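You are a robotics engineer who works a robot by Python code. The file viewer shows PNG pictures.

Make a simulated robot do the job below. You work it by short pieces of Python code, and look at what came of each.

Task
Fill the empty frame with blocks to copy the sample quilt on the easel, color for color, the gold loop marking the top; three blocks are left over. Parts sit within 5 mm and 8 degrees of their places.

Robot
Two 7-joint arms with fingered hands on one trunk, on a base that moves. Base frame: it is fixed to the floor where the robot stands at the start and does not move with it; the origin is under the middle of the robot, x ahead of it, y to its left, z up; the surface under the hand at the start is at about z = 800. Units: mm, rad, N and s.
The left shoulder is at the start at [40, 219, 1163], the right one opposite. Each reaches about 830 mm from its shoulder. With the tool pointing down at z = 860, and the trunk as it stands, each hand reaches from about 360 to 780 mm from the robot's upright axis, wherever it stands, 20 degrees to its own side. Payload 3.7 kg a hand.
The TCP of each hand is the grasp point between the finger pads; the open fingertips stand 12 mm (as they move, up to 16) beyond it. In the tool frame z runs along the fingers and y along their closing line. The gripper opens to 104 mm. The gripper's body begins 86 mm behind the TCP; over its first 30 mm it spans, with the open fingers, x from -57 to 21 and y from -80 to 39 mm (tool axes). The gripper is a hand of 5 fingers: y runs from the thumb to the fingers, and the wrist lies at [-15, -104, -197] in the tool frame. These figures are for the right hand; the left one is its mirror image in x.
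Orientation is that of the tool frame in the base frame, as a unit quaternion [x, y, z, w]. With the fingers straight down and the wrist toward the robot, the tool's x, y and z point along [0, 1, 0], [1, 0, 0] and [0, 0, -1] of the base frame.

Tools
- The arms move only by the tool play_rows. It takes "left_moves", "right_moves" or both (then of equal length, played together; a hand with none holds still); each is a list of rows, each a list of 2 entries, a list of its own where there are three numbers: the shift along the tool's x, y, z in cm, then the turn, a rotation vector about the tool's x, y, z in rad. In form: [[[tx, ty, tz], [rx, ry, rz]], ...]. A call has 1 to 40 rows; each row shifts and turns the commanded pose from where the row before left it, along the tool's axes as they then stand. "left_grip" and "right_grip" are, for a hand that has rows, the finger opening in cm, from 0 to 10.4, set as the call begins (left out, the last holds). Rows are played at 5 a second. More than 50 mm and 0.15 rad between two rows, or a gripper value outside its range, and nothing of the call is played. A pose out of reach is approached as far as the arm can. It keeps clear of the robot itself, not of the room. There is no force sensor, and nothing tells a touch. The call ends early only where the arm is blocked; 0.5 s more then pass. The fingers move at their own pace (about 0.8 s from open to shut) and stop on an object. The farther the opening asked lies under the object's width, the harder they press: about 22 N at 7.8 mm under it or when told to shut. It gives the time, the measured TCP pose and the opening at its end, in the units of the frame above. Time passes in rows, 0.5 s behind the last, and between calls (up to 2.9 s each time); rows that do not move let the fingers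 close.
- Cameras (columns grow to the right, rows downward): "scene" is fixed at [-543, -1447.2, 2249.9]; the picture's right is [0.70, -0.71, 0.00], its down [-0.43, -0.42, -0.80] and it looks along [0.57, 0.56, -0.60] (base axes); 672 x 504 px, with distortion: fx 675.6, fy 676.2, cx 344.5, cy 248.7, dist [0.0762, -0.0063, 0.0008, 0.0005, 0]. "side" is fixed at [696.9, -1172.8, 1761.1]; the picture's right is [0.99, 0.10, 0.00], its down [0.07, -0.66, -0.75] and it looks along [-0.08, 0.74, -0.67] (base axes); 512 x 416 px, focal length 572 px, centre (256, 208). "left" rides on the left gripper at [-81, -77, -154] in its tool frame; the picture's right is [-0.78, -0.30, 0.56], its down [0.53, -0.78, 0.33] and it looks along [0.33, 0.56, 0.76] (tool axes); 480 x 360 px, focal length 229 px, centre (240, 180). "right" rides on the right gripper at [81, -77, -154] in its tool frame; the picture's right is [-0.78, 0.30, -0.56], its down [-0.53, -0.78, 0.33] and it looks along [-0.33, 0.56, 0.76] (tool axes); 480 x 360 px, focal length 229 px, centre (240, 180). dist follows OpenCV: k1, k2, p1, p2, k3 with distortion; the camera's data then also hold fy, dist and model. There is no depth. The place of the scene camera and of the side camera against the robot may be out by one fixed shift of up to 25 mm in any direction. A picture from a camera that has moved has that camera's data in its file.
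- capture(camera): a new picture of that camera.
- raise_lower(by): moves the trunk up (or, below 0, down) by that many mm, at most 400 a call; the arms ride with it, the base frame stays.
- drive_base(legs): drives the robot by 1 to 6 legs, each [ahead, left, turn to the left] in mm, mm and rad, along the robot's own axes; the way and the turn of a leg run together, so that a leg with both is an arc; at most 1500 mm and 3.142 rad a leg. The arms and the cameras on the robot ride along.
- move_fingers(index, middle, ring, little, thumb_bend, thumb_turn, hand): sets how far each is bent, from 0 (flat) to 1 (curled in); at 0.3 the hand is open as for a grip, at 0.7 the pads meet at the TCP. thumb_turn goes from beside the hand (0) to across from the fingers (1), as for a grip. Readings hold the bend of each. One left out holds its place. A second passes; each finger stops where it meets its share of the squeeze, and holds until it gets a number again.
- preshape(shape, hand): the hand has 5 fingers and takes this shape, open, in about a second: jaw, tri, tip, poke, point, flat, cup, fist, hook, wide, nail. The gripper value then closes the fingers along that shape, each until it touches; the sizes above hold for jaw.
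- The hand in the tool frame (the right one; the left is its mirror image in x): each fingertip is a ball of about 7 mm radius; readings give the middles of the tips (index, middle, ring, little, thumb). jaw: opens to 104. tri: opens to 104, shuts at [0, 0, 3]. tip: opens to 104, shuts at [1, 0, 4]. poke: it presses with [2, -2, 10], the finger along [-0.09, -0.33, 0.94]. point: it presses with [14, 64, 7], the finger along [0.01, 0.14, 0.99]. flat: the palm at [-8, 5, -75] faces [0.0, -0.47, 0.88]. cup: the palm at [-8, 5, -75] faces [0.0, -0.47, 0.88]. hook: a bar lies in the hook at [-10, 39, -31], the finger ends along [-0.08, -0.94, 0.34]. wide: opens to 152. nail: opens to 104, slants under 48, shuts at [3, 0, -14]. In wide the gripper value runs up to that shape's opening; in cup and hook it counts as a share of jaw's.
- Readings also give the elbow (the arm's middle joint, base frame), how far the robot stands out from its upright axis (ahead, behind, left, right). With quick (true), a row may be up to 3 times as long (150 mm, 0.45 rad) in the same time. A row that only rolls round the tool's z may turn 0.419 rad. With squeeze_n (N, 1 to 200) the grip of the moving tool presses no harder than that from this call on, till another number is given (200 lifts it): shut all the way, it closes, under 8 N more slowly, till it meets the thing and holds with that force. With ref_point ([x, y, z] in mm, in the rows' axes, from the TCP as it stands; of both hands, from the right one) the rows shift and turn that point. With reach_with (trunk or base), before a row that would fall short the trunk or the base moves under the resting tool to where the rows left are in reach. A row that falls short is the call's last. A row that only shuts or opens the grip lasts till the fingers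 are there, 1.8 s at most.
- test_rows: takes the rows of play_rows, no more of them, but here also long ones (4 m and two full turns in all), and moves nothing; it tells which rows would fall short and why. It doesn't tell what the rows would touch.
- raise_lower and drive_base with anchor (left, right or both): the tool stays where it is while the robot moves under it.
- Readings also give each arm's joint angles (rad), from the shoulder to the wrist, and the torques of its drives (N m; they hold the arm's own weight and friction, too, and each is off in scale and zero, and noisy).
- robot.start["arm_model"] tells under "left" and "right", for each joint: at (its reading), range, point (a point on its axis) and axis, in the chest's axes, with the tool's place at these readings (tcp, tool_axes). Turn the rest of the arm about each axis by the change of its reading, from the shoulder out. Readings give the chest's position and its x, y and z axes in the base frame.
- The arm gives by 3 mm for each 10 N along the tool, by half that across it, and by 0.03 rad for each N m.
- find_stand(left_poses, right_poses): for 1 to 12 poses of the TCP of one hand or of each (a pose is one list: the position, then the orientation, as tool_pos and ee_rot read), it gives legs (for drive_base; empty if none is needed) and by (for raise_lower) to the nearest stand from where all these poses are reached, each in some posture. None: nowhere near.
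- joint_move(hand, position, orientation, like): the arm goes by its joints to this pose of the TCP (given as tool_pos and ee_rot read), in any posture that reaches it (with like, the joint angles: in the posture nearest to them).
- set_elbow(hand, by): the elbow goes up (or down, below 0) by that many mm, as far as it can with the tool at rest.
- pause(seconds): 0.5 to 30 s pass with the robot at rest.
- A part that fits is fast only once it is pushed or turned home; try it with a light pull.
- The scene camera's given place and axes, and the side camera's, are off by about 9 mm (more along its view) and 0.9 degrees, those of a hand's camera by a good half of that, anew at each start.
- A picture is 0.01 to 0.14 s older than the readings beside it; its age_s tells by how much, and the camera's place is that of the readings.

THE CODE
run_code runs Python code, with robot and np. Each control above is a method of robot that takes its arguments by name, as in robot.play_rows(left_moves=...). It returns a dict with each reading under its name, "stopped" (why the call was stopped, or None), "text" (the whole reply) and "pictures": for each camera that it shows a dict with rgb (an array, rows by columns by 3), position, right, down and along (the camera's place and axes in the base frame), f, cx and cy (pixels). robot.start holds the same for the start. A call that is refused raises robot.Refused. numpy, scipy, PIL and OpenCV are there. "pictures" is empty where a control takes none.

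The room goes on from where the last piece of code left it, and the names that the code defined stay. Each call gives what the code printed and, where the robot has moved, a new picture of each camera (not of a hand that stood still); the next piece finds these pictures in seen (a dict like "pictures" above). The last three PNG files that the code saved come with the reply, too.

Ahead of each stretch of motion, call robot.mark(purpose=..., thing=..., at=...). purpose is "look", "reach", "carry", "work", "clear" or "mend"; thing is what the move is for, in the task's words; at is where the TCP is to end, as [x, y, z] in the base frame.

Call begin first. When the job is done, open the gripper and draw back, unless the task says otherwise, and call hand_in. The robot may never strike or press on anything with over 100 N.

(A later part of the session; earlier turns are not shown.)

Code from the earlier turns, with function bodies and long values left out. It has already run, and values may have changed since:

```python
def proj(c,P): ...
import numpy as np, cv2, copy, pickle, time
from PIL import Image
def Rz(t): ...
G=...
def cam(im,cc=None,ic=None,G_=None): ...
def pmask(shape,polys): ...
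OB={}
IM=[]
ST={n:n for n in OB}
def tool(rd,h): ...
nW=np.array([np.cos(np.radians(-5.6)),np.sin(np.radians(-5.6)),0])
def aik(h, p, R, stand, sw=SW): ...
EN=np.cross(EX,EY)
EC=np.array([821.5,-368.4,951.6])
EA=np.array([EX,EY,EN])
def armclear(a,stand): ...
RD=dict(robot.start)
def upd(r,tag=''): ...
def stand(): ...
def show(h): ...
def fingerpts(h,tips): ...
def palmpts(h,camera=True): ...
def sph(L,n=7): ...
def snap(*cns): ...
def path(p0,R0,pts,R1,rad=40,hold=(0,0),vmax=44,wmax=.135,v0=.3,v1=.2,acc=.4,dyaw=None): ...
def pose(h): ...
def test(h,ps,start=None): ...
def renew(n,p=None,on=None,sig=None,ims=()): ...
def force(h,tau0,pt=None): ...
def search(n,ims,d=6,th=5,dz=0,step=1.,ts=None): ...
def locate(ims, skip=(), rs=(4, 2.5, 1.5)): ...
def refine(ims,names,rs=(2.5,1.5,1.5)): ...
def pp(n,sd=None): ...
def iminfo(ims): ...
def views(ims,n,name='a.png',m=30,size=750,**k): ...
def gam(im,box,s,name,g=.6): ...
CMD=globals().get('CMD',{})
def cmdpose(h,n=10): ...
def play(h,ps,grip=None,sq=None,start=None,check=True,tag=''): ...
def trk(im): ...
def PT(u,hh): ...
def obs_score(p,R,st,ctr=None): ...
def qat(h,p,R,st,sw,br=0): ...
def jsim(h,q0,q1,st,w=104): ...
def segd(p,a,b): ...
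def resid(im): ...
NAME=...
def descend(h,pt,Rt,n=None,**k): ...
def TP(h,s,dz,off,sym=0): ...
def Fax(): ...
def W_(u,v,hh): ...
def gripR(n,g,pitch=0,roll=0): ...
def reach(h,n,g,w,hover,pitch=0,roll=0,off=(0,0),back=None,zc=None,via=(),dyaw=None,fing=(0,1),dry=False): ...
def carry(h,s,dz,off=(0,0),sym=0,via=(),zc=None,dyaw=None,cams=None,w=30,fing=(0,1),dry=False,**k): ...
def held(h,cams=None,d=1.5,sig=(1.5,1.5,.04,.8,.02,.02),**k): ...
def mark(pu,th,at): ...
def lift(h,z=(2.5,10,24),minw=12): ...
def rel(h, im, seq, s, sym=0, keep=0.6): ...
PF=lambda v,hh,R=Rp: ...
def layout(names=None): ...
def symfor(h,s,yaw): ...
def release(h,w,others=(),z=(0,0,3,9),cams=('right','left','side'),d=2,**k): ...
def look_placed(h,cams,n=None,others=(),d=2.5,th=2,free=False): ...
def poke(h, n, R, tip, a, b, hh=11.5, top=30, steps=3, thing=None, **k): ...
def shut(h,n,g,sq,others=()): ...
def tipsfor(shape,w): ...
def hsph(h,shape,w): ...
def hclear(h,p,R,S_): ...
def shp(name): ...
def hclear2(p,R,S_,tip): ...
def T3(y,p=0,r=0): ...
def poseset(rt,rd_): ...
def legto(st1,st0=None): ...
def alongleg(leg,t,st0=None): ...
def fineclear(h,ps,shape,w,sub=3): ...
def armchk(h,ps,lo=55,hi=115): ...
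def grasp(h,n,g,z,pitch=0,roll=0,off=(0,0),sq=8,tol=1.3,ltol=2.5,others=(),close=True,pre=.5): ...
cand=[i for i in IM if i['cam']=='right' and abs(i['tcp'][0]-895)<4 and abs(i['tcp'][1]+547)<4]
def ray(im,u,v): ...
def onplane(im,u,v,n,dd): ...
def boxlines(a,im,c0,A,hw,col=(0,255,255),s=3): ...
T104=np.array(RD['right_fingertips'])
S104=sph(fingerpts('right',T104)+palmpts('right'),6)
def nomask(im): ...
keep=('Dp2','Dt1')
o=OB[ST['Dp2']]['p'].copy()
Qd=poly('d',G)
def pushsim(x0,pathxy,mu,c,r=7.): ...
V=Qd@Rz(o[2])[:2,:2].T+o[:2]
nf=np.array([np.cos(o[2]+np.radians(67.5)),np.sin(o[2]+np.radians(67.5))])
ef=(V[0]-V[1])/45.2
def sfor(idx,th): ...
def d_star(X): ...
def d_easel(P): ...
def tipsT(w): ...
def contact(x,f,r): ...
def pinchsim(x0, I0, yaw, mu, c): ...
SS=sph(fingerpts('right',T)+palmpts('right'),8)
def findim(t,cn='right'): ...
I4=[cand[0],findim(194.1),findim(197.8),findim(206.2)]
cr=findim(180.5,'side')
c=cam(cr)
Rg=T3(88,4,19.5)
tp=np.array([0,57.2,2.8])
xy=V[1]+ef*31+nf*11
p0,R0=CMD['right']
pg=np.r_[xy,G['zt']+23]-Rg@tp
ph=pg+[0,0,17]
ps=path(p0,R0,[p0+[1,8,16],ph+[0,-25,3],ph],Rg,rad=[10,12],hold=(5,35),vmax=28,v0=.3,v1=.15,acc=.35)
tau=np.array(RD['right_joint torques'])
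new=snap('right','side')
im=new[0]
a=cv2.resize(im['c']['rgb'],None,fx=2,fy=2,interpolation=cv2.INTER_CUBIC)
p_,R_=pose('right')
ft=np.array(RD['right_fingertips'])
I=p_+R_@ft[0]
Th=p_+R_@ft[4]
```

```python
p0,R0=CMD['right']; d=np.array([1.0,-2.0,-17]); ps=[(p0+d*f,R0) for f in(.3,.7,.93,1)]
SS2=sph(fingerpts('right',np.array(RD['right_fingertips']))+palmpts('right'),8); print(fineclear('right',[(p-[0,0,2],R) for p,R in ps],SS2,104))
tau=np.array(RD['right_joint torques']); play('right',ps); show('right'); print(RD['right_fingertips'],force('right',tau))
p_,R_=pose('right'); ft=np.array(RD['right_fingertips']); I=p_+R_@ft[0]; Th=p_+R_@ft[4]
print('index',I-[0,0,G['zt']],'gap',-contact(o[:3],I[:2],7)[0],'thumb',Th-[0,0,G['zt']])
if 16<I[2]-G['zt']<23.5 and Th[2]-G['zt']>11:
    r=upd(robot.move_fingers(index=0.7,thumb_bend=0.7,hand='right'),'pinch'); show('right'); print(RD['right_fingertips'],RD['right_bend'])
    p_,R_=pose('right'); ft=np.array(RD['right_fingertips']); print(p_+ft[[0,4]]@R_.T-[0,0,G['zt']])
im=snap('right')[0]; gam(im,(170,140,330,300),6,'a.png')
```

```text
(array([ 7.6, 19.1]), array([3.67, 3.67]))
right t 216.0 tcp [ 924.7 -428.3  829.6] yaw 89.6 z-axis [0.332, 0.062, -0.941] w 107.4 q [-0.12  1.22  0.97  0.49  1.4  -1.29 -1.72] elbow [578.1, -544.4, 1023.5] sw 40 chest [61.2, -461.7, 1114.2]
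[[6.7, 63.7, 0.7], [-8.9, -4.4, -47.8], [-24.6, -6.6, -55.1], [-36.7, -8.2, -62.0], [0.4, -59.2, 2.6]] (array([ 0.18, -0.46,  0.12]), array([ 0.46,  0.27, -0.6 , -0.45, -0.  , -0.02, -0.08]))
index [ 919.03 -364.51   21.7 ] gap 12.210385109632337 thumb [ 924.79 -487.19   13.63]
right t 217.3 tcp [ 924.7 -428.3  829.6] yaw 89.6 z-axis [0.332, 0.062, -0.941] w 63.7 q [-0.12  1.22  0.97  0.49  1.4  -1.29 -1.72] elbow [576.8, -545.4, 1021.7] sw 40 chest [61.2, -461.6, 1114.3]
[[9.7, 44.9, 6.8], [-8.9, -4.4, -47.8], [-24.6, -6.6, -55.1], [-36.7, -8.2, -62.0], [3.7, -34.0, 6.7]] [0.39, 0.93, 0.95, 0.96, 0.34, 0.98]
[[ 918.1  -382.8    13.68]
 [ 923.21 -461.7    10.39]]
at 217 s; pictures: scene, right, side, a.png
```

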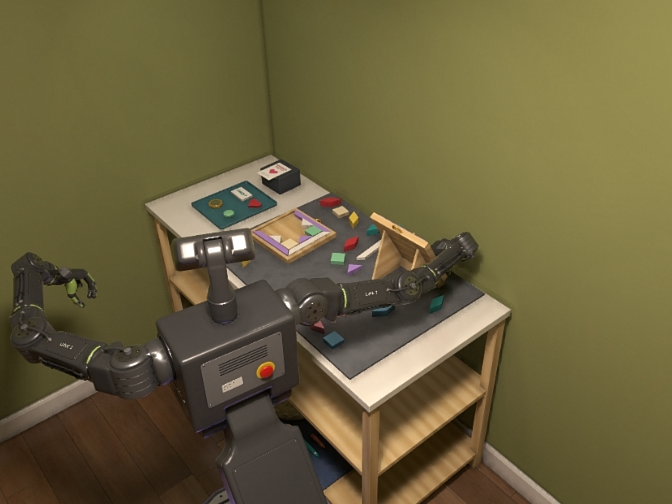

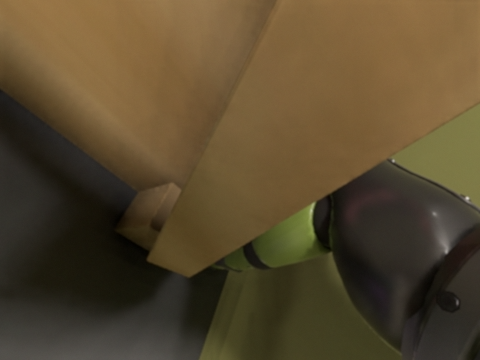

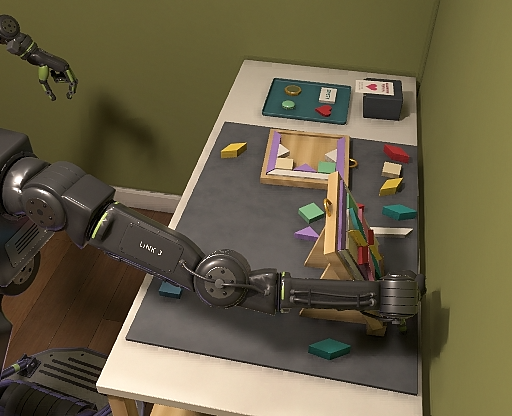

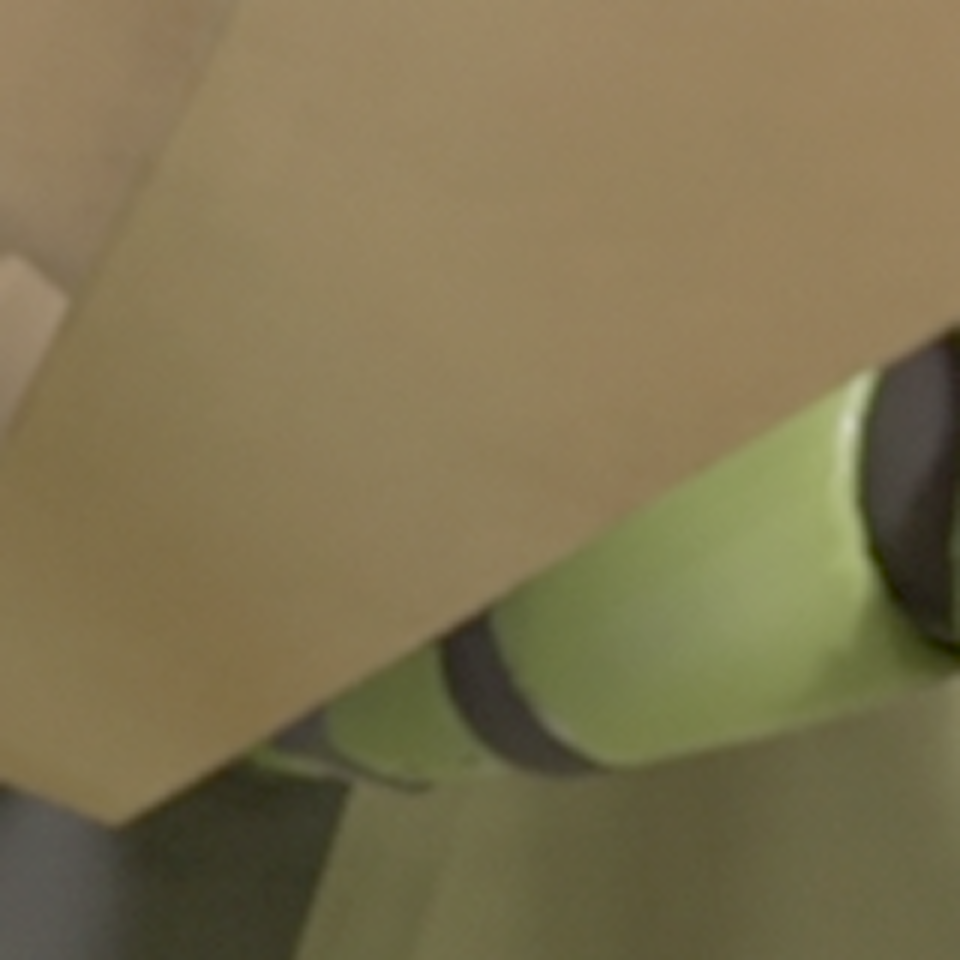

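```python
r=robot.capture(camera='right'); print([k for k in r if k!='pictures']); print(r['text'][:600])
if 'right_fingertips' in r: upd(r,'cap')
else: r=upd(robot.pause(seconds=.5),'pause')
show('right'); print(RD['right_fingertips'],RD['right_bend'],force('right',tau))
p_,R_=pose('right'); ft=np.array(RD['right_fingertips']); print(p_+ft[[0,4]]@R_.T-[0,0,G['zt']])
new=snap('right','side','scene'); gam(new[1],(365,260,440,350),10,'a.png')
```

```text
['stopped', 'text', 'taken']
taken
right t 217.8 tcp [ 924.7 -428.3  829.6] yaw 89.6 z-axis [0.332, 0.062, -0.941] w 45.2 q [-0.12  1.22  0.97  0.49  1.4  -1.29 -1.72] elbow [578.8, -543.7, 1017.9] sw 36 chest [61.2, -461.6, 1114.3]
[[8.6, 37.6, 6.4], [-8.9, -4.4, -47.8], [-24.6, -6.6, -55.1], [-36.7, -8.2, -62.0], [4.4, -21.8, 7.1]] [0.43, 0.93, 0.95, 0.96, 0.34, 0.98] (array([-0.01, -0.51,  0.37]), array([ 0.26,  0.15, -0.38, -0.19, -0.01, -0.01, -0.03]))
[[ 918.96 -390.14   13.93]
 [ 922.76 -449.48   10.61]]
at 219 s; pictures: scene, right, side, a.png
```

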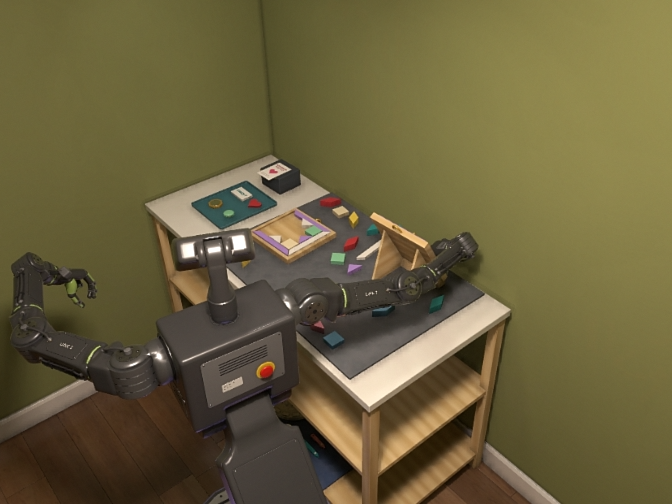

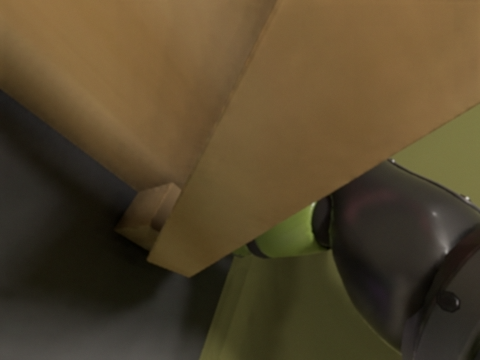

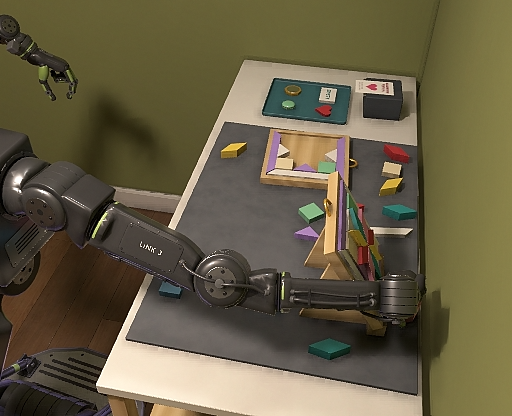

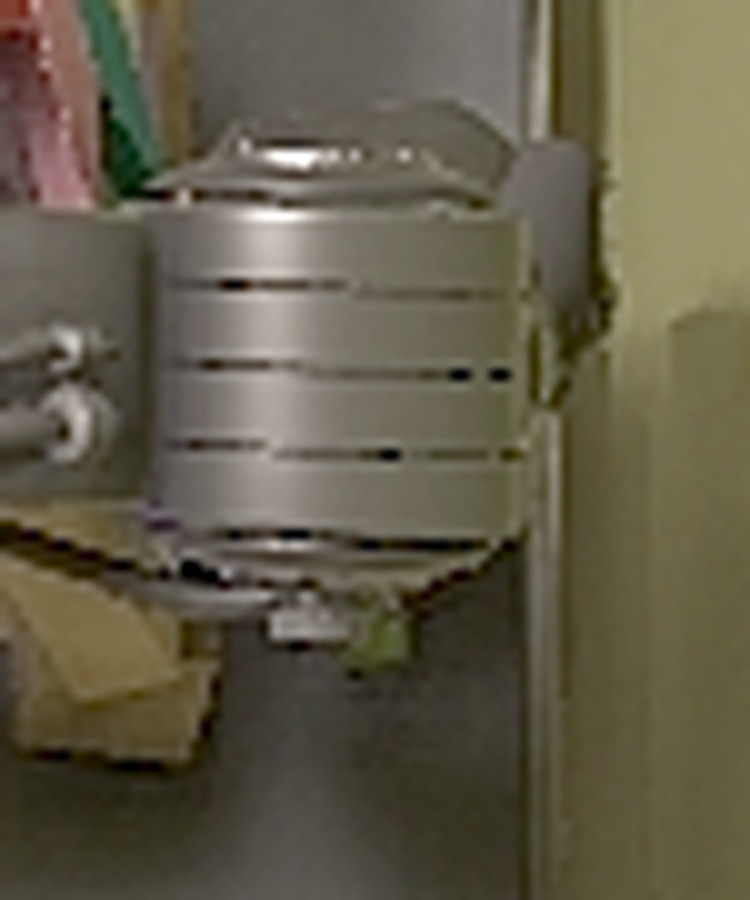

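```python
p0,R0=CMD['right']; ps=[(p0+d,R0) for d in np.array([[0,-2,1.5],[0,-9,2.5],[-.5,-24,3],[-2,-45,3],[-5,-66,3],[-8,-80,3],[-9,-85,3]])]
SS2=sph(fingerpts('right',np.array(RD['right_fingertips']))+palmpts('right'),8); print(fineclear('right',ps,SS2,104)); armchk('right',ps,30,110)
ps=[(p,T3(88-8*f,4,19.5)) for (p,R),f in zip(ps,(0,0,.05,.3,.65,.93,1))]; print(fineclear('right',ps,SS2,104)); armchk('right',ps,30,110)
mark('carry',NAME['Dp'],ps[-1][0]); play('right',ps); show('right'); print(RD['right_fingertips'],RD['right_bend'])
new=snap('right','side'); gam(new[0],(150,100,350,300),5,'a.png')
```

```text
(array([ 8.3, 16.3]), array([0.  , 3.67]))
[(602, 13), (602, 18), (604, 30), (606, 41), (607, 42), (607, 43), (608, 44)]
(array([ 8.3, 15.5]), array([0.  , 4.67]))
[(602, 13), (602, 18), (603, 30), (601, 46), (596, 53), (592, 59), (591, 60)]
right t 221.9 tcp [ 917.4 -511.7  832.5] yaw 81.3 z-axis [0.337, 0.012, -0.941] w 19.3 q [-0.52  1.12  1.36  0.65  1.41 -1.3  -1.62] elbow [552.3, -598.9, 1006.2] sw 42 chest [61.1, -461.4, 1113.8]
[[6.8, 14.0, 6.7], [-8.9, -4.4, -47.8], [-24.6, -6.6, -55.1], [-36.7, -8.2, -62.0], [4.7, -20.3, 6.6]] [0.59, 0.93, 0.95, 0.96, 0.71, 0.98]
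at 222 s; pictures: scene, right, side, a.png
```

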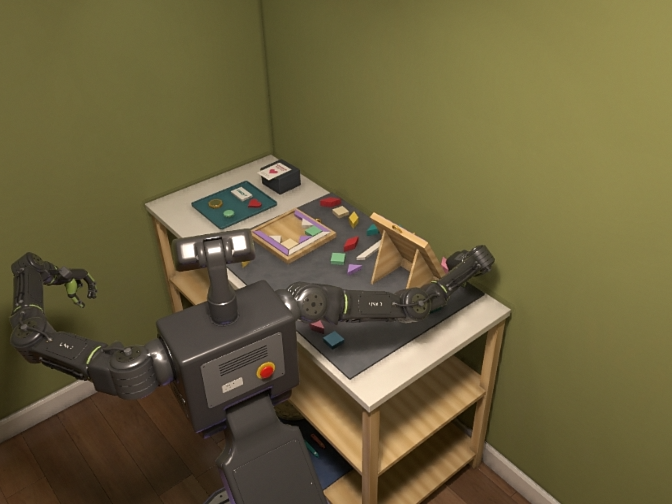

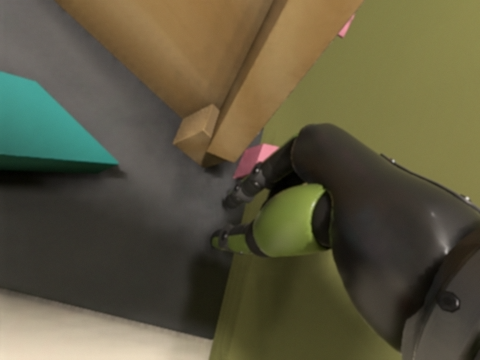

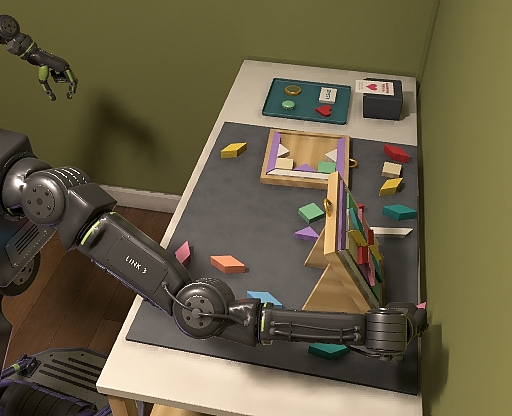

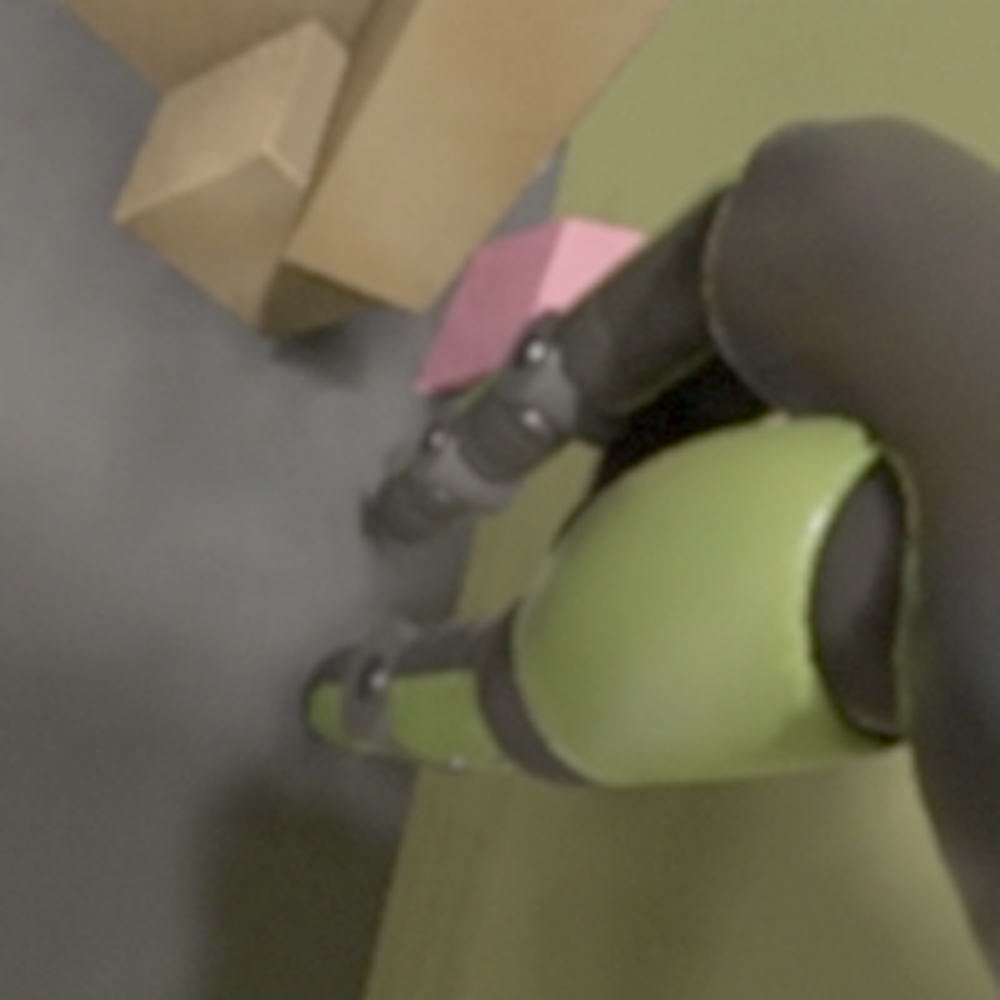

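```python
new=snap('right','side','scene'); im=new[0]; nomask(im)
for m in list(im['state']):
    if m not in keep: im['state'].pop(m)
locate(new[:1],skip=('Dp2',)); iminfo(new[:1])
for uv,hh in(((565,215),23.4),((420,390),0),((480,245),0),((645,232),23.4),((535,315),23.4)):
    print(uv,onplane(im,150+(uv[0]+.5)/5-.5,100+(uv[1]+.5)/5-.5,np.array([0,0,1.]),G['zt']+hh).round(1))
gam(new[1],(385,270,445,330),14,'b.png',g=.8); gam(new[2],(420,235,480,295),14,'c.png',g=.8); gam(im,(215,120,305,200),11,'a.png',g=.8)
```

```text
[('right', [0.12, 67.0], [0.4, 0.0, 1.1, 0.1, 0.4, -0.0])]
(565, 215) [ 934.8 -421.3  832.8]
(420, 390) [ 926.6 -464.4  809.4]
(480, 245) [ 936.5 -420.3  809.4]
(645, 232) [ 967.7 -401.3  832.8]
(535, 315) [ 929.6 -450.7  832.8]
at 222 s; pictures: b.png, c.png, a.png
```

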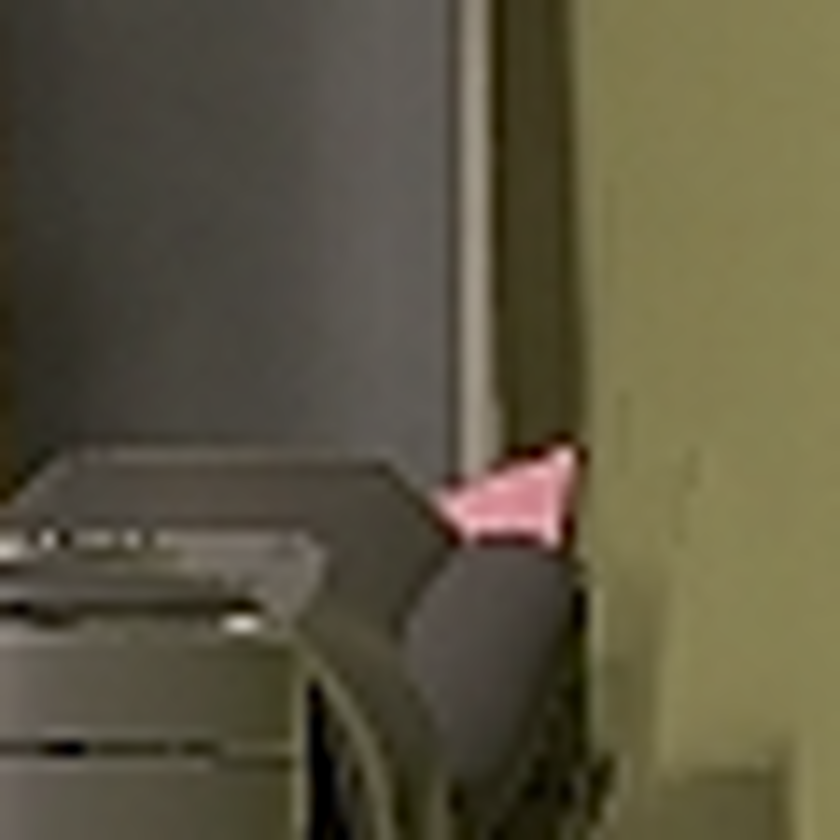

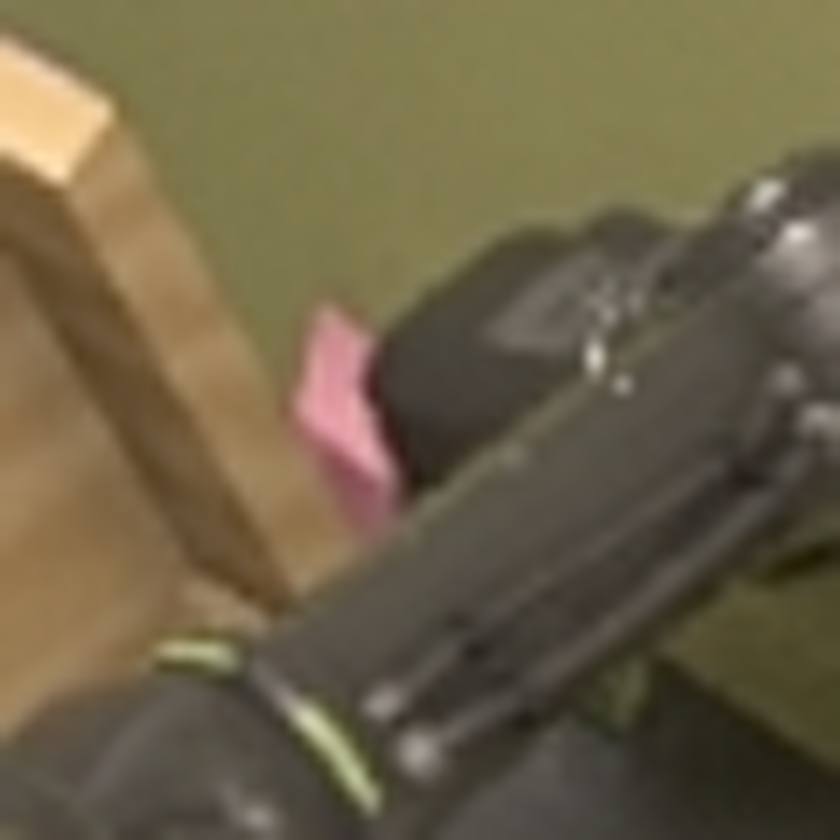

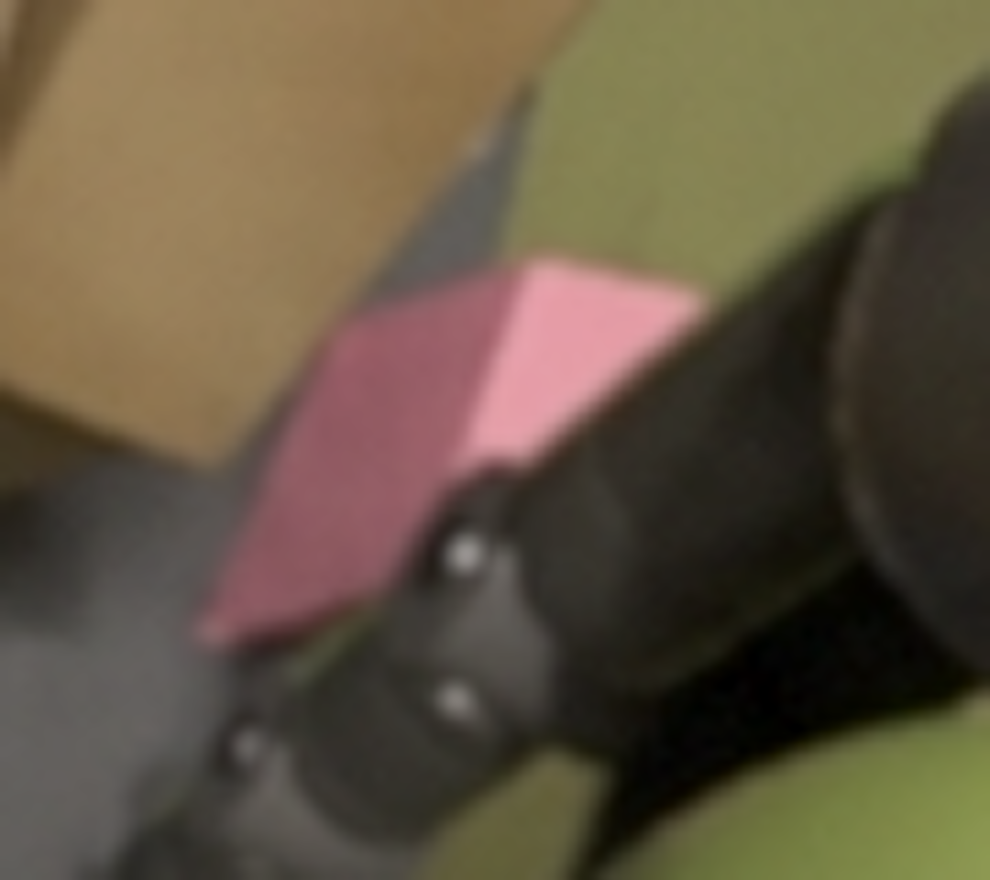

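```python
bm=pmask(im['mask'].shape,[[(234,163),(243,149),(262,127),(345,15),(350,0),(200,0),(190,163)]]); im['mask']|=bm; im['dp'][bm]=0
renew('Dp2',p=np.array([950,-430,np.radians(56),0,0,0]),ims=new); search('Dp2',new[:2],3,4); sd=refine(new[:2],['Dp2']); pp('Dp2',sd); views(new[:2],'Dp2','v1.png',m=20)
o=OB[ST['Dp2']]['p'].copy(); V=Qd@Rz(o[2])[:2,:2].T+o[:2]; print(V,np.c_[V,np.zeros(4)]@nW,np.r_[o[:2],0]@nW)
T=T104.copy(); T[0]=[0,57.7,2.4]; SS=sph(fingerpts('right',T)+palmpts('right'),8); tp=T[0]; fn=np.degrees(o[2])+67.5
for yw in range(88,116,4):
    u=np.array([np.cos(np.radians(yw)),np.sin(np.radians(yw))]); xy=o[:2]+u*(23+5)/np.cos(np.radians(fn-yw)); res=[]
    for ro in range(20,56,1):
        for pi in (-2,0,2,4):
            R=T3(yw,pi,ro); p=np.r_[xy,G['zt']+21]-R@tp; W=p+SS[0]@R.T; de=d_easel(W)-SS[1]; dw=(1015-W@nW-SS[1]); hth=(p+R@T[4])[2]-G['zt']
            a=aik('right',p,R,stand())
            if a is None or a['d']>602: continue
            cl=armclear(a,stand()); k=(np.degrees(a['sw'])>=30)&(np.degrees(a['sw'])<=110)
            res.append((yw,ro,pi,de.min(),dw.min(),hth,a['d'],cl[k].min(),*SS[0][de.argmin()],*SS[0][dw.argmin()]))
    for r in sorted(res,key=lambda r:-min(r[3],r[4],r[7]))[:2]: print('  ',xy.round(),[round(float(x)) for x in r])
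```

```text
Dp2 xy 949.73 -431.48 th 53.41 z -0.00 tilt -0.00 -0.00  sd [1.09, 1.17, 1.94, 0.0, 0.0, 0.0]
[[ 974.61 -397.97]
 [ 935.84 -421.18]
 [ 924.84 -465.  ]
 [ 963.61 -441.79]] [1011.12  975.02  968.7  1004.8 ] 989.9128975855028
   [ 951. -398.] [88, 35, -2, 12, 11, 24, 573, 21, 3, -7, -101, -41, 21, -48]
   [ 951. -398.] [88, 35, 0, 12, 10, 21, 578, 27, 3, -7, -101, -41, 21, -48]
   [ 949. -400.] [92, 38, -2, 8, 8, 24, 575, 29, 4, 3, -96, 0, -59, 3]
   [ 949. -400.] [92, 37, -2, 10, 8, 24, 577, 29, 4, 3, -96, 0, -59, 3]
   [ 946. -401.] [96, 42, -2, 3, 2, 24, 576, 37, 5, 12, -91, 0, -59, 3]
   [ 946. -401.] [96, 41, -2, 5, 2, 24, 578, 37, 5, 12, -91, 0, -59, 3]
   [ 945. -402.] [100, 47, -2, -3, -4, 23, 577, 47, 5, 12, -91, 0, -59, 3]
   [ 945. -402.] [100, 46, -2, -2, -4, 23, 579, 47, 5, 12, -91, 0, -59, 3]
   [ 943. -403.] [104, 55, -2, -9, -10, 23, 576, 57, 4, 3, -96, 0, -59, 3]
   [ 943. -403.] [104, 54, -2, -8, -10, 23, 578, 57, 4, 3, -96, 0, -59, 3]
   [ 941. -404.] [108, 55, -2, -7, -16, 23, 589, 66, 6, 22, -86, 0, -59, 3]
   [ 941. -404.] [108, 54, -2, -6, -16, 23, 590, 65, 6, 22, -86, 0, -59, 3]
at 222 s; pictures: v1.png
```

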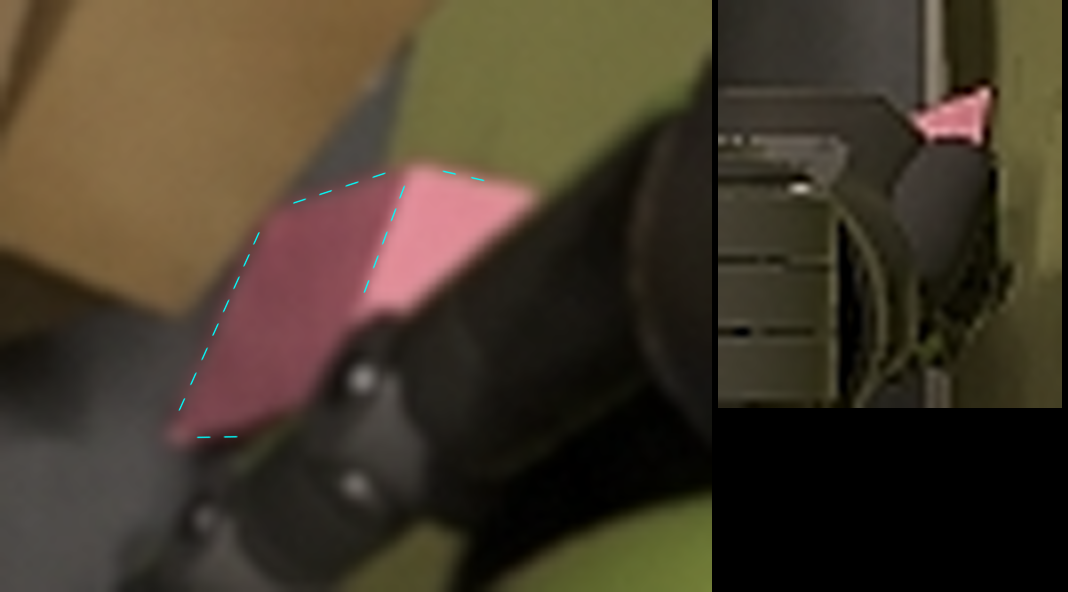

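```python
print('far tip',onplane(new[1],385+(578+.5)/14-.5,270+(446+.5)/14-.5,np.array([0,0,1.]),G['zt']+23.4))
def pinchsim(x0,tc,yaw,mu,c,y0=39.,wall=1013):
    x=np.array(x0,float); u=np.array([np.cos(yaw),np.sin(yaw)]); st_=[0,0]; last=[None,None]; y=y0; nmax=0
    for it in range(9000):
        W=np.zeros(3); N=[]; cs=[]
        for k,(f,r) in enumerate(((tc+u*y,7.),(tc-u*(y+1.),6.))):
            pen,n,C,j,t=contact(x,f,r); loc=Rz(x[2])[:2,:2].T@(f-x[:2]); cs.append((int(j),round(t*45.2)))
            if pen<=0: st_[k]=0; last[k]=None; N.append(0); continue
            tt=np.array([-n[1],n[0]])
            if last[k] is not None: st_[k]+=(f-(x[:2]+Rz(x[2])[:2,:2]@last[k]))@tt
            st_[k]=np.clip(st_[k],-mu*pen,mu*pen); last[k]=loc; F=(n*pen+tt*st_[k]); rr=C-x[:2]; W+=np.r_[F,rr[0]*F[1]-rr[1]*F[0]]; N.append(pen)
        Vv=Qd@Rz(x[2])[:2,:2].T
        for rr in Vv:
            pen=(rr+x[:2])@nW[:2]-wall
            if pen>0: F=-nW[:2]*pen; W+=np.r_[F,rr[0]*F[1]-rr[1]*F[0]]
        m=np.linalg.norm([W[0],W[1],W[2]/c]); nmax=max(nmax,x[:2]@nW[:2])
        if m>.03: x+=.08*(1-.03/m)*np.r_[W[:2],W[2]/c**2]
        if min(N)<1.: y-=.01
        elif m<.035: break
        if y<8: break
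    return np.r_[x[:2],np.degrees(x[2])].round().astype(int).tolist(),round(y),cs,round(nmax)
for yw in(88,94):
  u=np.array([np.cos(np.radians(yw)),np.sin(np.radians(yw))]); rt=np.array([u[1],-u[0]])
  for dl in(-4,0,3,6):
    for de in(0,4): print(yw,dl,de,[pinchsim(o[:3],o[:2]+u*de+rt*dl,np.radians(yw),mu,22) for mu in(.4,.7,1.1)])
SS=sph(fingerpts('right',tipsT(62))+palmpts('right'),8)
for yw in range(86,104,3):
    u=np.array([np.cos(np.radians(yw)),np.sin(np.radians(yw))]); xy=o[:2]+u*3; res=[]
    for ro in range(24,50,1):
        for pi in (-2,0,2,4):
            R=T3(yw,pi,ro); p=np.r_[xy,G['zt']+16]-R@[0,0,3.5]; W=p+SS[0]@R.T; de=d_easel(W)-SS[1]; dw=(1015-W@nW-SS[1])
            a=aik('right',p,R,stand())
            if a is None or a['d']>602: continue
            cl=armclear(a,stand()); k=(np.degrees(a['sw'])>=30)&(np.degrees(a['sw'])<=110)
            res.append((yw,ro,pi,de.min(),dw.min(),a['d'],cl[k].min(),*SS[0][de.argmin()],*SS[0][dw.argmin()]))
    for r in sorted(res,key=lambda r:-min(r[3],r[4],r[6]))[:2]: print('  ',xy.round(),[round(float(x)) for x in r])
```

```text
far tip [ 974.76 -398.46  832.76]
88 -4 0 [([947, -432, 46], 23, [(0, 30), (2, 27)], 990), ([950, -430, 50], 24, [(0, 31), (2, 22)], 990), ([950, -430, 52], 25, [(0, 30), (2, 20)], 990)]
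88 -4 4 [([947, -428, 44], 23, [(0, 30), (2, 28)], 990), ([950, -426, 50], 24, [(0, 31), (2, 22)], 990), ([951, -426, 51], 24, [(0, 31), (2, 20)], 991)]
88 0 0 [([947, -434, 45], 23, [(0, 26), (2, 32)], 990), ([949, -433, 50], 24, [(0, 26), (2, 27)], 990), ([950, -433, 53], 25, [(0, 25), (2, 25)], 990)]
88 0 4 [([947, -430, 44], 23, [(0, 26), (2, 33)], 990), ([950, -429, 50], 24, [(0, 26), (2, 27)], 990), ([950, -428, 53], 25, [(0, 25), (2, 25)], 990)]
88 3 0 [([946, -435, 44], 23, [(0, 22), (2, 37)], 990), ([949, -434, 50], 24, [(0, 22), (2, 31)], 990), ([949, -435, 52], 25, [(0, 21), (2, 30)], 990)]
88 3 4 [([946, -431, 43], 23, [(0, 22), (2, 37)], 990), ([950, -430, 50], 24, [(0, 23), (2, 30)], 990), ([950, -430, 53], 25, [(0, 21), (2, 29)], 990)]
88 6 0 [([945, -437, 43], 23, [(0, 18), (2, 41)], 990), ([949, -436, 50], 24, [(0, 19), (2, 34)], 990), ([948, -437, 51], 24, [(0, 17), (2, 35)], 990)]
88 6 4 [([945, -432, 42], 23, [(0, 19), (2, 41)], 990), ([949, -432, 50], 24, [(0, 19), (2, 34)], 990), ([949, -433, 53], 25, [(0, 17), (2, 33)], 990)]
94 -4 0 [([949, -431, 49], 23, [(0, 33), (2, 27)], 990), ([950, -430, 53], 23, [(0, 32), (2, 24)], 990), ([950, -430, 53], 23, [(0, 32), (2, 24)], 990)]
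94 -4 4 [([949, -427, 48], 22, [(0, 34), (2, 27)], 990), ([950, -426, 51], 23, [(0, 34), (2, 24)], 990), ([950, -426, 51], 23, [(0, 34), (2, 24)], 990)]
94 0 0 [([949, -433, 49], 23, [(0, 29), (2, 31)], 990), ([950, -433, 53], 23, [(0, 28), (2, 28)], 990), ([950, -433, 53], 23, [(0, 28), (2, 28)], 990)]
94 0 4 [([949, -429, 48], 22, [(0, 29), (2, 31)], 990), ([950, -428, 53], 23, [(0, 28), (2, 28)], 990), ([950, -428, 53], 23, [(0, 28), (2, 28)], 990)]
94 3 0 [([949, -434, 49], 23, [(0, 25), (2, 35)], 990), ([950, -434, 52], 23, [(0, 24), (2, 32)], 990), ([949, -434, 52], 23, [(0, 24), (2, 32)], 990)]
94 3 4 [([948, -430, 48], 22, [(0, 26), (2, 35)], 990), ([950, -430, 53], 24, [(0, 24), (2, 31)], 990), ([950, -430, 53], 24, [(0, 24), (2, 31)], 990)]
94 6 0 [([949, -435, 49], 23, [(0, 22), (2, 38)], 991), ([949, -436, 50], 23, [(0, 21), (2, 37)], 990), ([949, -436, 51], 23, [(0, 21), (2, 37)], 990)]
94 6 4 [([948, -431, 48], 22, [(0, 22), (2, 38)], 990), ([950, -432, 53], 24, [(0, 21), (2, 35)], 990), ([950, -432, 53], 24, [(0, 21), (2, 35)], 990)]
   [ 950. -428.] [86, 32, 4, 7, 9, 586, 13, 63, -85, -165, -41, 21, -48]
   [ 950. -428.] [86, 31, 4, 7, 8, 588, 12, 63, -85, -165, -41, 21, -48]
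   [ 950. -428.] [89, 31, 4, 9, 9, 595, 15, 6, 22, -86, -41, 21, -48]
   [ 950. -428.] [89, 31, 2, 8, 9, 591, 10, 71, -86, -166, -41, 21, -48]
   [ 950. -428.] [92, 31, 4, 9, 10, 601, 16, 6, 22, -86, -41, 21, -48]
   [ 950. -428.] [92, 30, 2, 10, 9, 600, 11, 6, 22, -86, -41, 21, -48]
   [ 949. -428.] [95, 31, 0, 7, 11, 600, 9, 6, 22, -86, 0, -38, 3]
   [ 949. -428.] [95, 32, 2, 7, 10, 601, 14, 6, 22, -86, 0, -38, 3]
   [ 949. -429.] [98, 32, -2, 5, 10, 599, 7, 6, 22, -86, 0, -38, 3]
   [ 949. -429.] [98, 33, 0, 4, 9, 601, 13, 6, 22, -86, 0, -38, 3]
   [ 949. -429.] [101, 34, -2, 2, 8, 600, 11, 6, 22, -86, 0, -38, 3]
   [ 949. -429.] [101, 38, 2, 2, 6, 600, 25, 6, 22, -86, 0, -38, 3]
at 222 s; pictures: none, as the robot has not moved
```

```python
Rg=T3(92,3,31); u=Rz(np.radians(92))[:,0]; pg=np.r_[o[:2],G['zt']+16.5]+u*2-Rg@[0,0,3.5]; ph=pg+[0,0,22]
p0,R0=CMD['right']; p1=p0+[4,-2,28]; R1=T3(84,3,24)
ps=path(p0,R0,[p0+[0,-1,14],p1],R1,rad=8,hold=(8,0),vmax=20,v0=.4,v1=.3); print(fineclear('right',ps,S104,104)); armchk('right',ps,30,110)
mark('mend',NAME['Dp'],pg); play('right',ps)
r=upd(robot.preshape(shape='tip',hand='right'),'tip'); print(RD['right_fingertips'],RD['right_shape'])
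p0,R0=CMD['right']; ps=path(p0,R0,[ph+[-8,-30,8],ph],Rg,rad=15,hold=(0,22),vmax=24,v0=.3,v1=.15,acc=.3)
print(len(ps),fineclear('right',ps,S104,104),fineclear('right',ps,SS,62),fineclear('right',ps+[(pg-[0,0,2],Rg)],SS,62)); armchk('right',ps+[(pg,Rg)],30,110)
print([(p-[0,0,G['zt']]).round().tolist() for p,R in ps]); print(test('right',ps+[(pg,Rg)])[:40])
new=snap('right','side'); views(new,'Dp2','v1.png',m=20)
```

```text
(array([20.9, 16.6]), array([0.  , 0.67]))
[(590, 60), (587, 62), (585, 63), (585, 63)]
[[0.1, 57.6, 3.1], [-8.9, -4.4, -47.8], [-24.6, -6.6, -55.1], [-36.7, -8.2, -62.0], [0.2, -58.8, 1.8]] tip
7 (array([19.5,  8.3]), array([6.67, 6.67])) (array([19.5, 10. ]), array([6.67, 6.67])) (array([ 8.3, 10. ]), array([7.67, 6.67]))
[(585, 62), (586, 60), (588, 56), (591, 41), (593, 28), (595, 19), (595, 17), (599, 14)]
[[922.0, -509.0, 52.0], [927.0, -497.0, 52.0], [933.0, -478.0, 51.0], [940.0, -458.0, 48.0], [945.0, -442.0, 45.0], [947.0, -433.0, 42.0], [948.0, -430.0, 41.0]]
every row is in reach
right fingertips a
at 224 s; pictures: scene, right, side, v1.png
```

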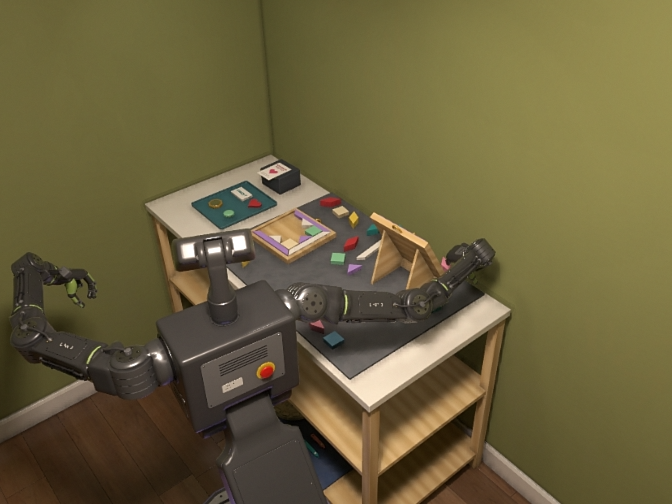

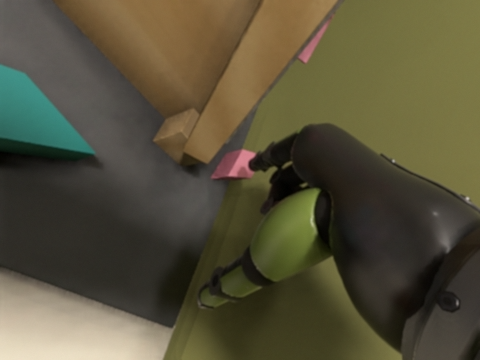

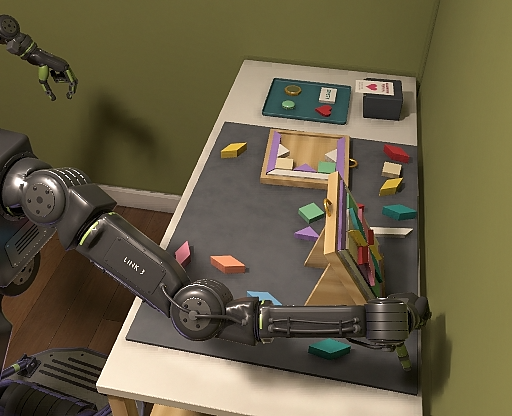

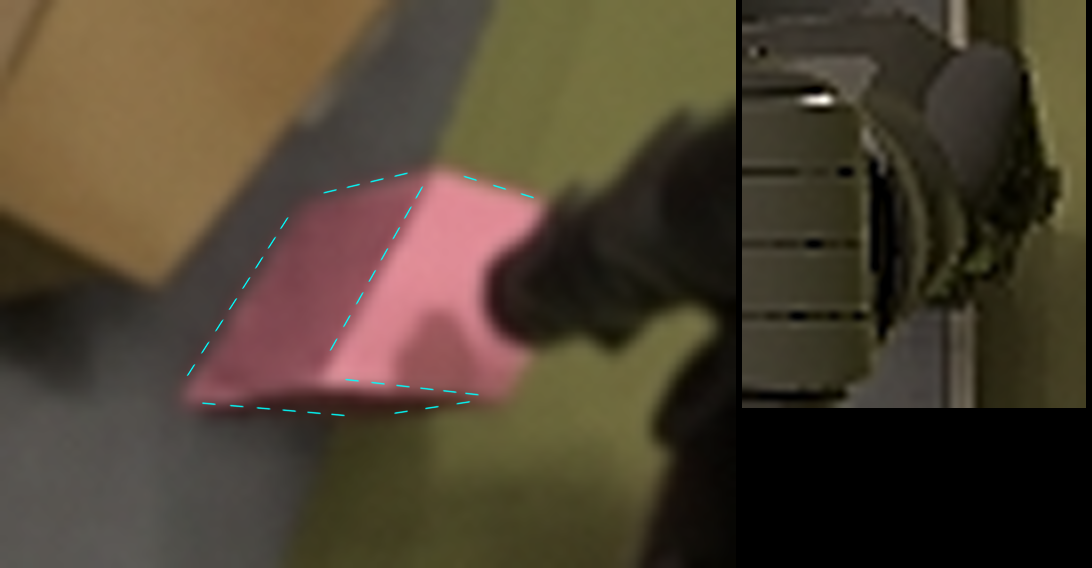

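```python
play('right',ps,grip=64); show('right'); print(RD['right_fingertips'])
p_,R_=pose('right'); ft=np.array(RD['right_fingertips']); P=p_+ft[[0,4]]@R_.T
print('err',p_-CMD['right'][0],P-[0,0,G['zt']],'gaps',[(round(-contact(o[:3],q[:2],7)[0],1),contact(o[:3],q[:2],7)[3],round(45.2*contact(o[:3],q[:2],7)[4])) for q in P])
new=snap('right','side'); gam(new[0],(150,100,350,300),4,'a.png'); gam(new[1],(375,260,450,335),10,'b.png',g=.8)
```

```text
right t 226.0 tcp [ 949.2 -430.1  850.2] yaw 93.8 z-axis [0.505, 0.075, -0.86] w 65.6 q [-0.23  1.21  1.03  0.58  1.47 -1.2  -1.85] elbow [574.0, -555.2, 1020.5] sw 42 chest [61.2, -461.1, 1113.8]
[[0.1, 39.9, 4.4], [-8.9, -4.4, -47.8], [-24.6, -6.6, -55.1], [-36.0, -7.5, -61.0], [-0.3, -40.0, 2.2]]
err [ 1.34 -0.37 -0.66] [[ 948.67 -390.01   38.92]
 [ 953.25 -469.79   37.18]] gaps [(np.float64(13.2), np.int64(0), 18), (np.float64(11.7), np.int64(2), 22)]
at 226 s; pictures: scene, right, side, a.png, b.png
```

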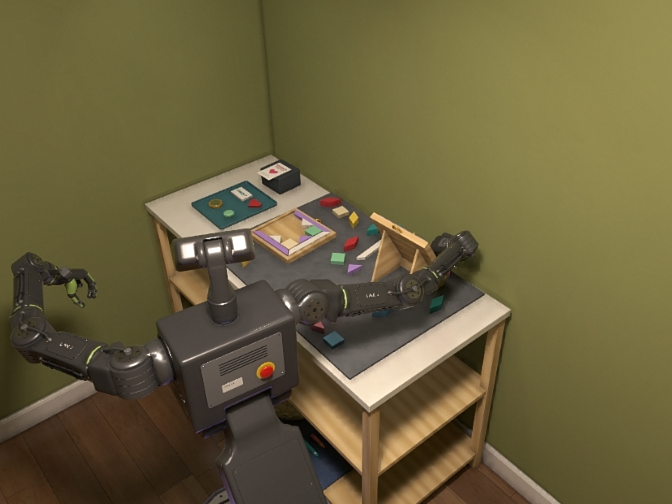

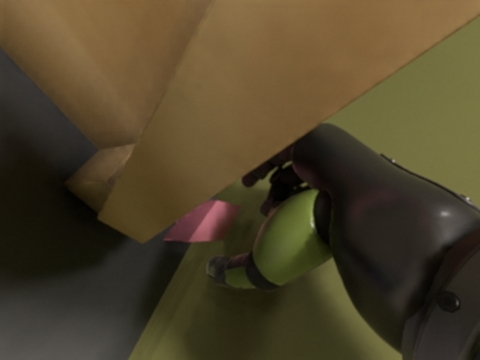

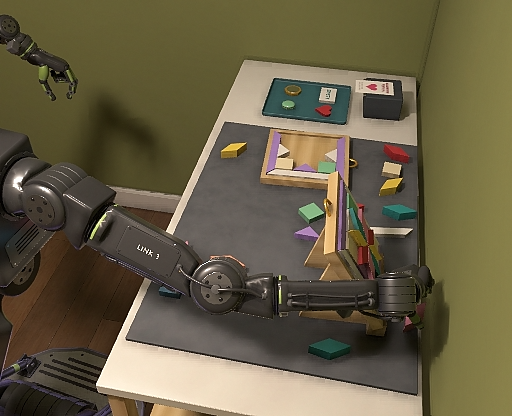

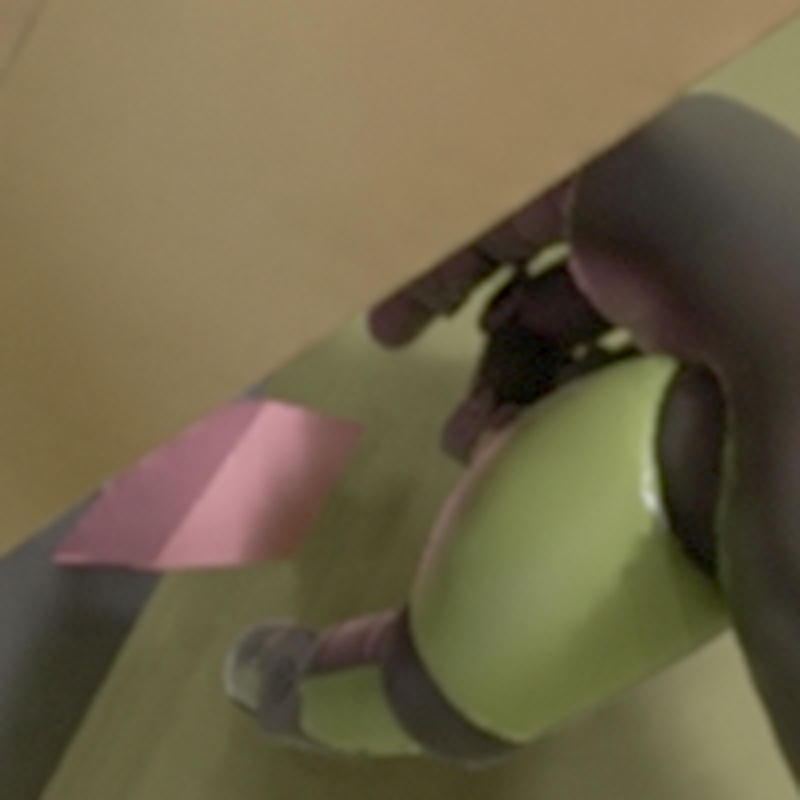

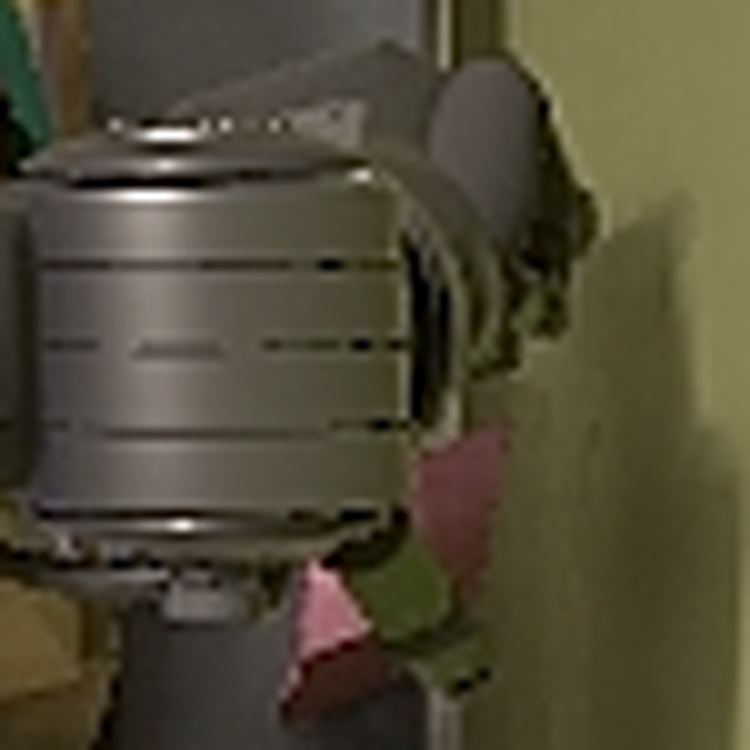

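```python
p0,R0=CMD['right']; d=np.array([-1.3,0.5,-21.5]); ps=[(p0+d*f,R0) for f in(.3,.7,.93,1)]
tau=np.array(RD['right_joint torques']); play('right',ps); show('right'); print(RD['right_fingertips'],force('right',tau)[0])
p_,R_=pose('right'); P=p_+np.array(RD['right_fingertips'])[[0,4]]@R_.T; print(P-[0,0,G['zt']])
if 12<P[:,2].min()-G['zt'] and P[:,2].max()-G['zt']<21:
    play('right',[CMD['right']],grip=0,sq=6); show('right'); print(RD['right_fingertips'])
    p_,R_=pose('right'); P=p_+np.array(RD['right_fingertips'])[[0,4]]@R_.T; print(P-[0,0,G['zt']])
new=snap('right','side'); gam(new[0],(150,100,350,300),4,'a.png'); gam(new[1],(375,260,450,335),10,'b.png',g=.8)
```

```text
right t 227.9 tcp [ 945.3 -428.2  827.9] yaw 93.7 z-axis [0.509, 0.075, -0.857] w 65.6 q [-0.2   1.18  1.    0.56  1.47 -1.17 -1.89] elbow [570.6, -557.1, 1008.8] sw 44 chest [61.2, -461.0, 1113.8]
[[0.1, 39.9, 4.4], [-8.9, -4.4, -47.8], [-24.6, -6.6, -55.1], [-36.0, -7.5, -61.0], [-0.3, -40.0, 2.2]] [ 0.5   0.22 -0.03]
[[ 944.85 -388.11   16.64]
 [ 949.28 -467.89   14.87]]
right t 229.8 tcp [ 944.9 -428.3  827.5] yaw 93.7 z-axis [0.505, 0.075, -0.86] w 30.5 q [-0.2   1.18  1.    0.56  1.47 -1.17 -1.89] elbow [570.8, -556.0, 1008.1] sw 42 chest [61.2, -461.1, 1113.8]
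[[0.5, 18.6, 2.6], [-8.8, -3.2, -49.0], [-24.7, -6.1, -57.3], [-36.0, -8.4, -63.8], [-0.2, -25.6, 3.0]]
[[ 944.57 -409.58   16.55]
 [ 948.25 -453.58   14.42]]
at 230 s; pictures: scene, right, side, a.png, b.png
```

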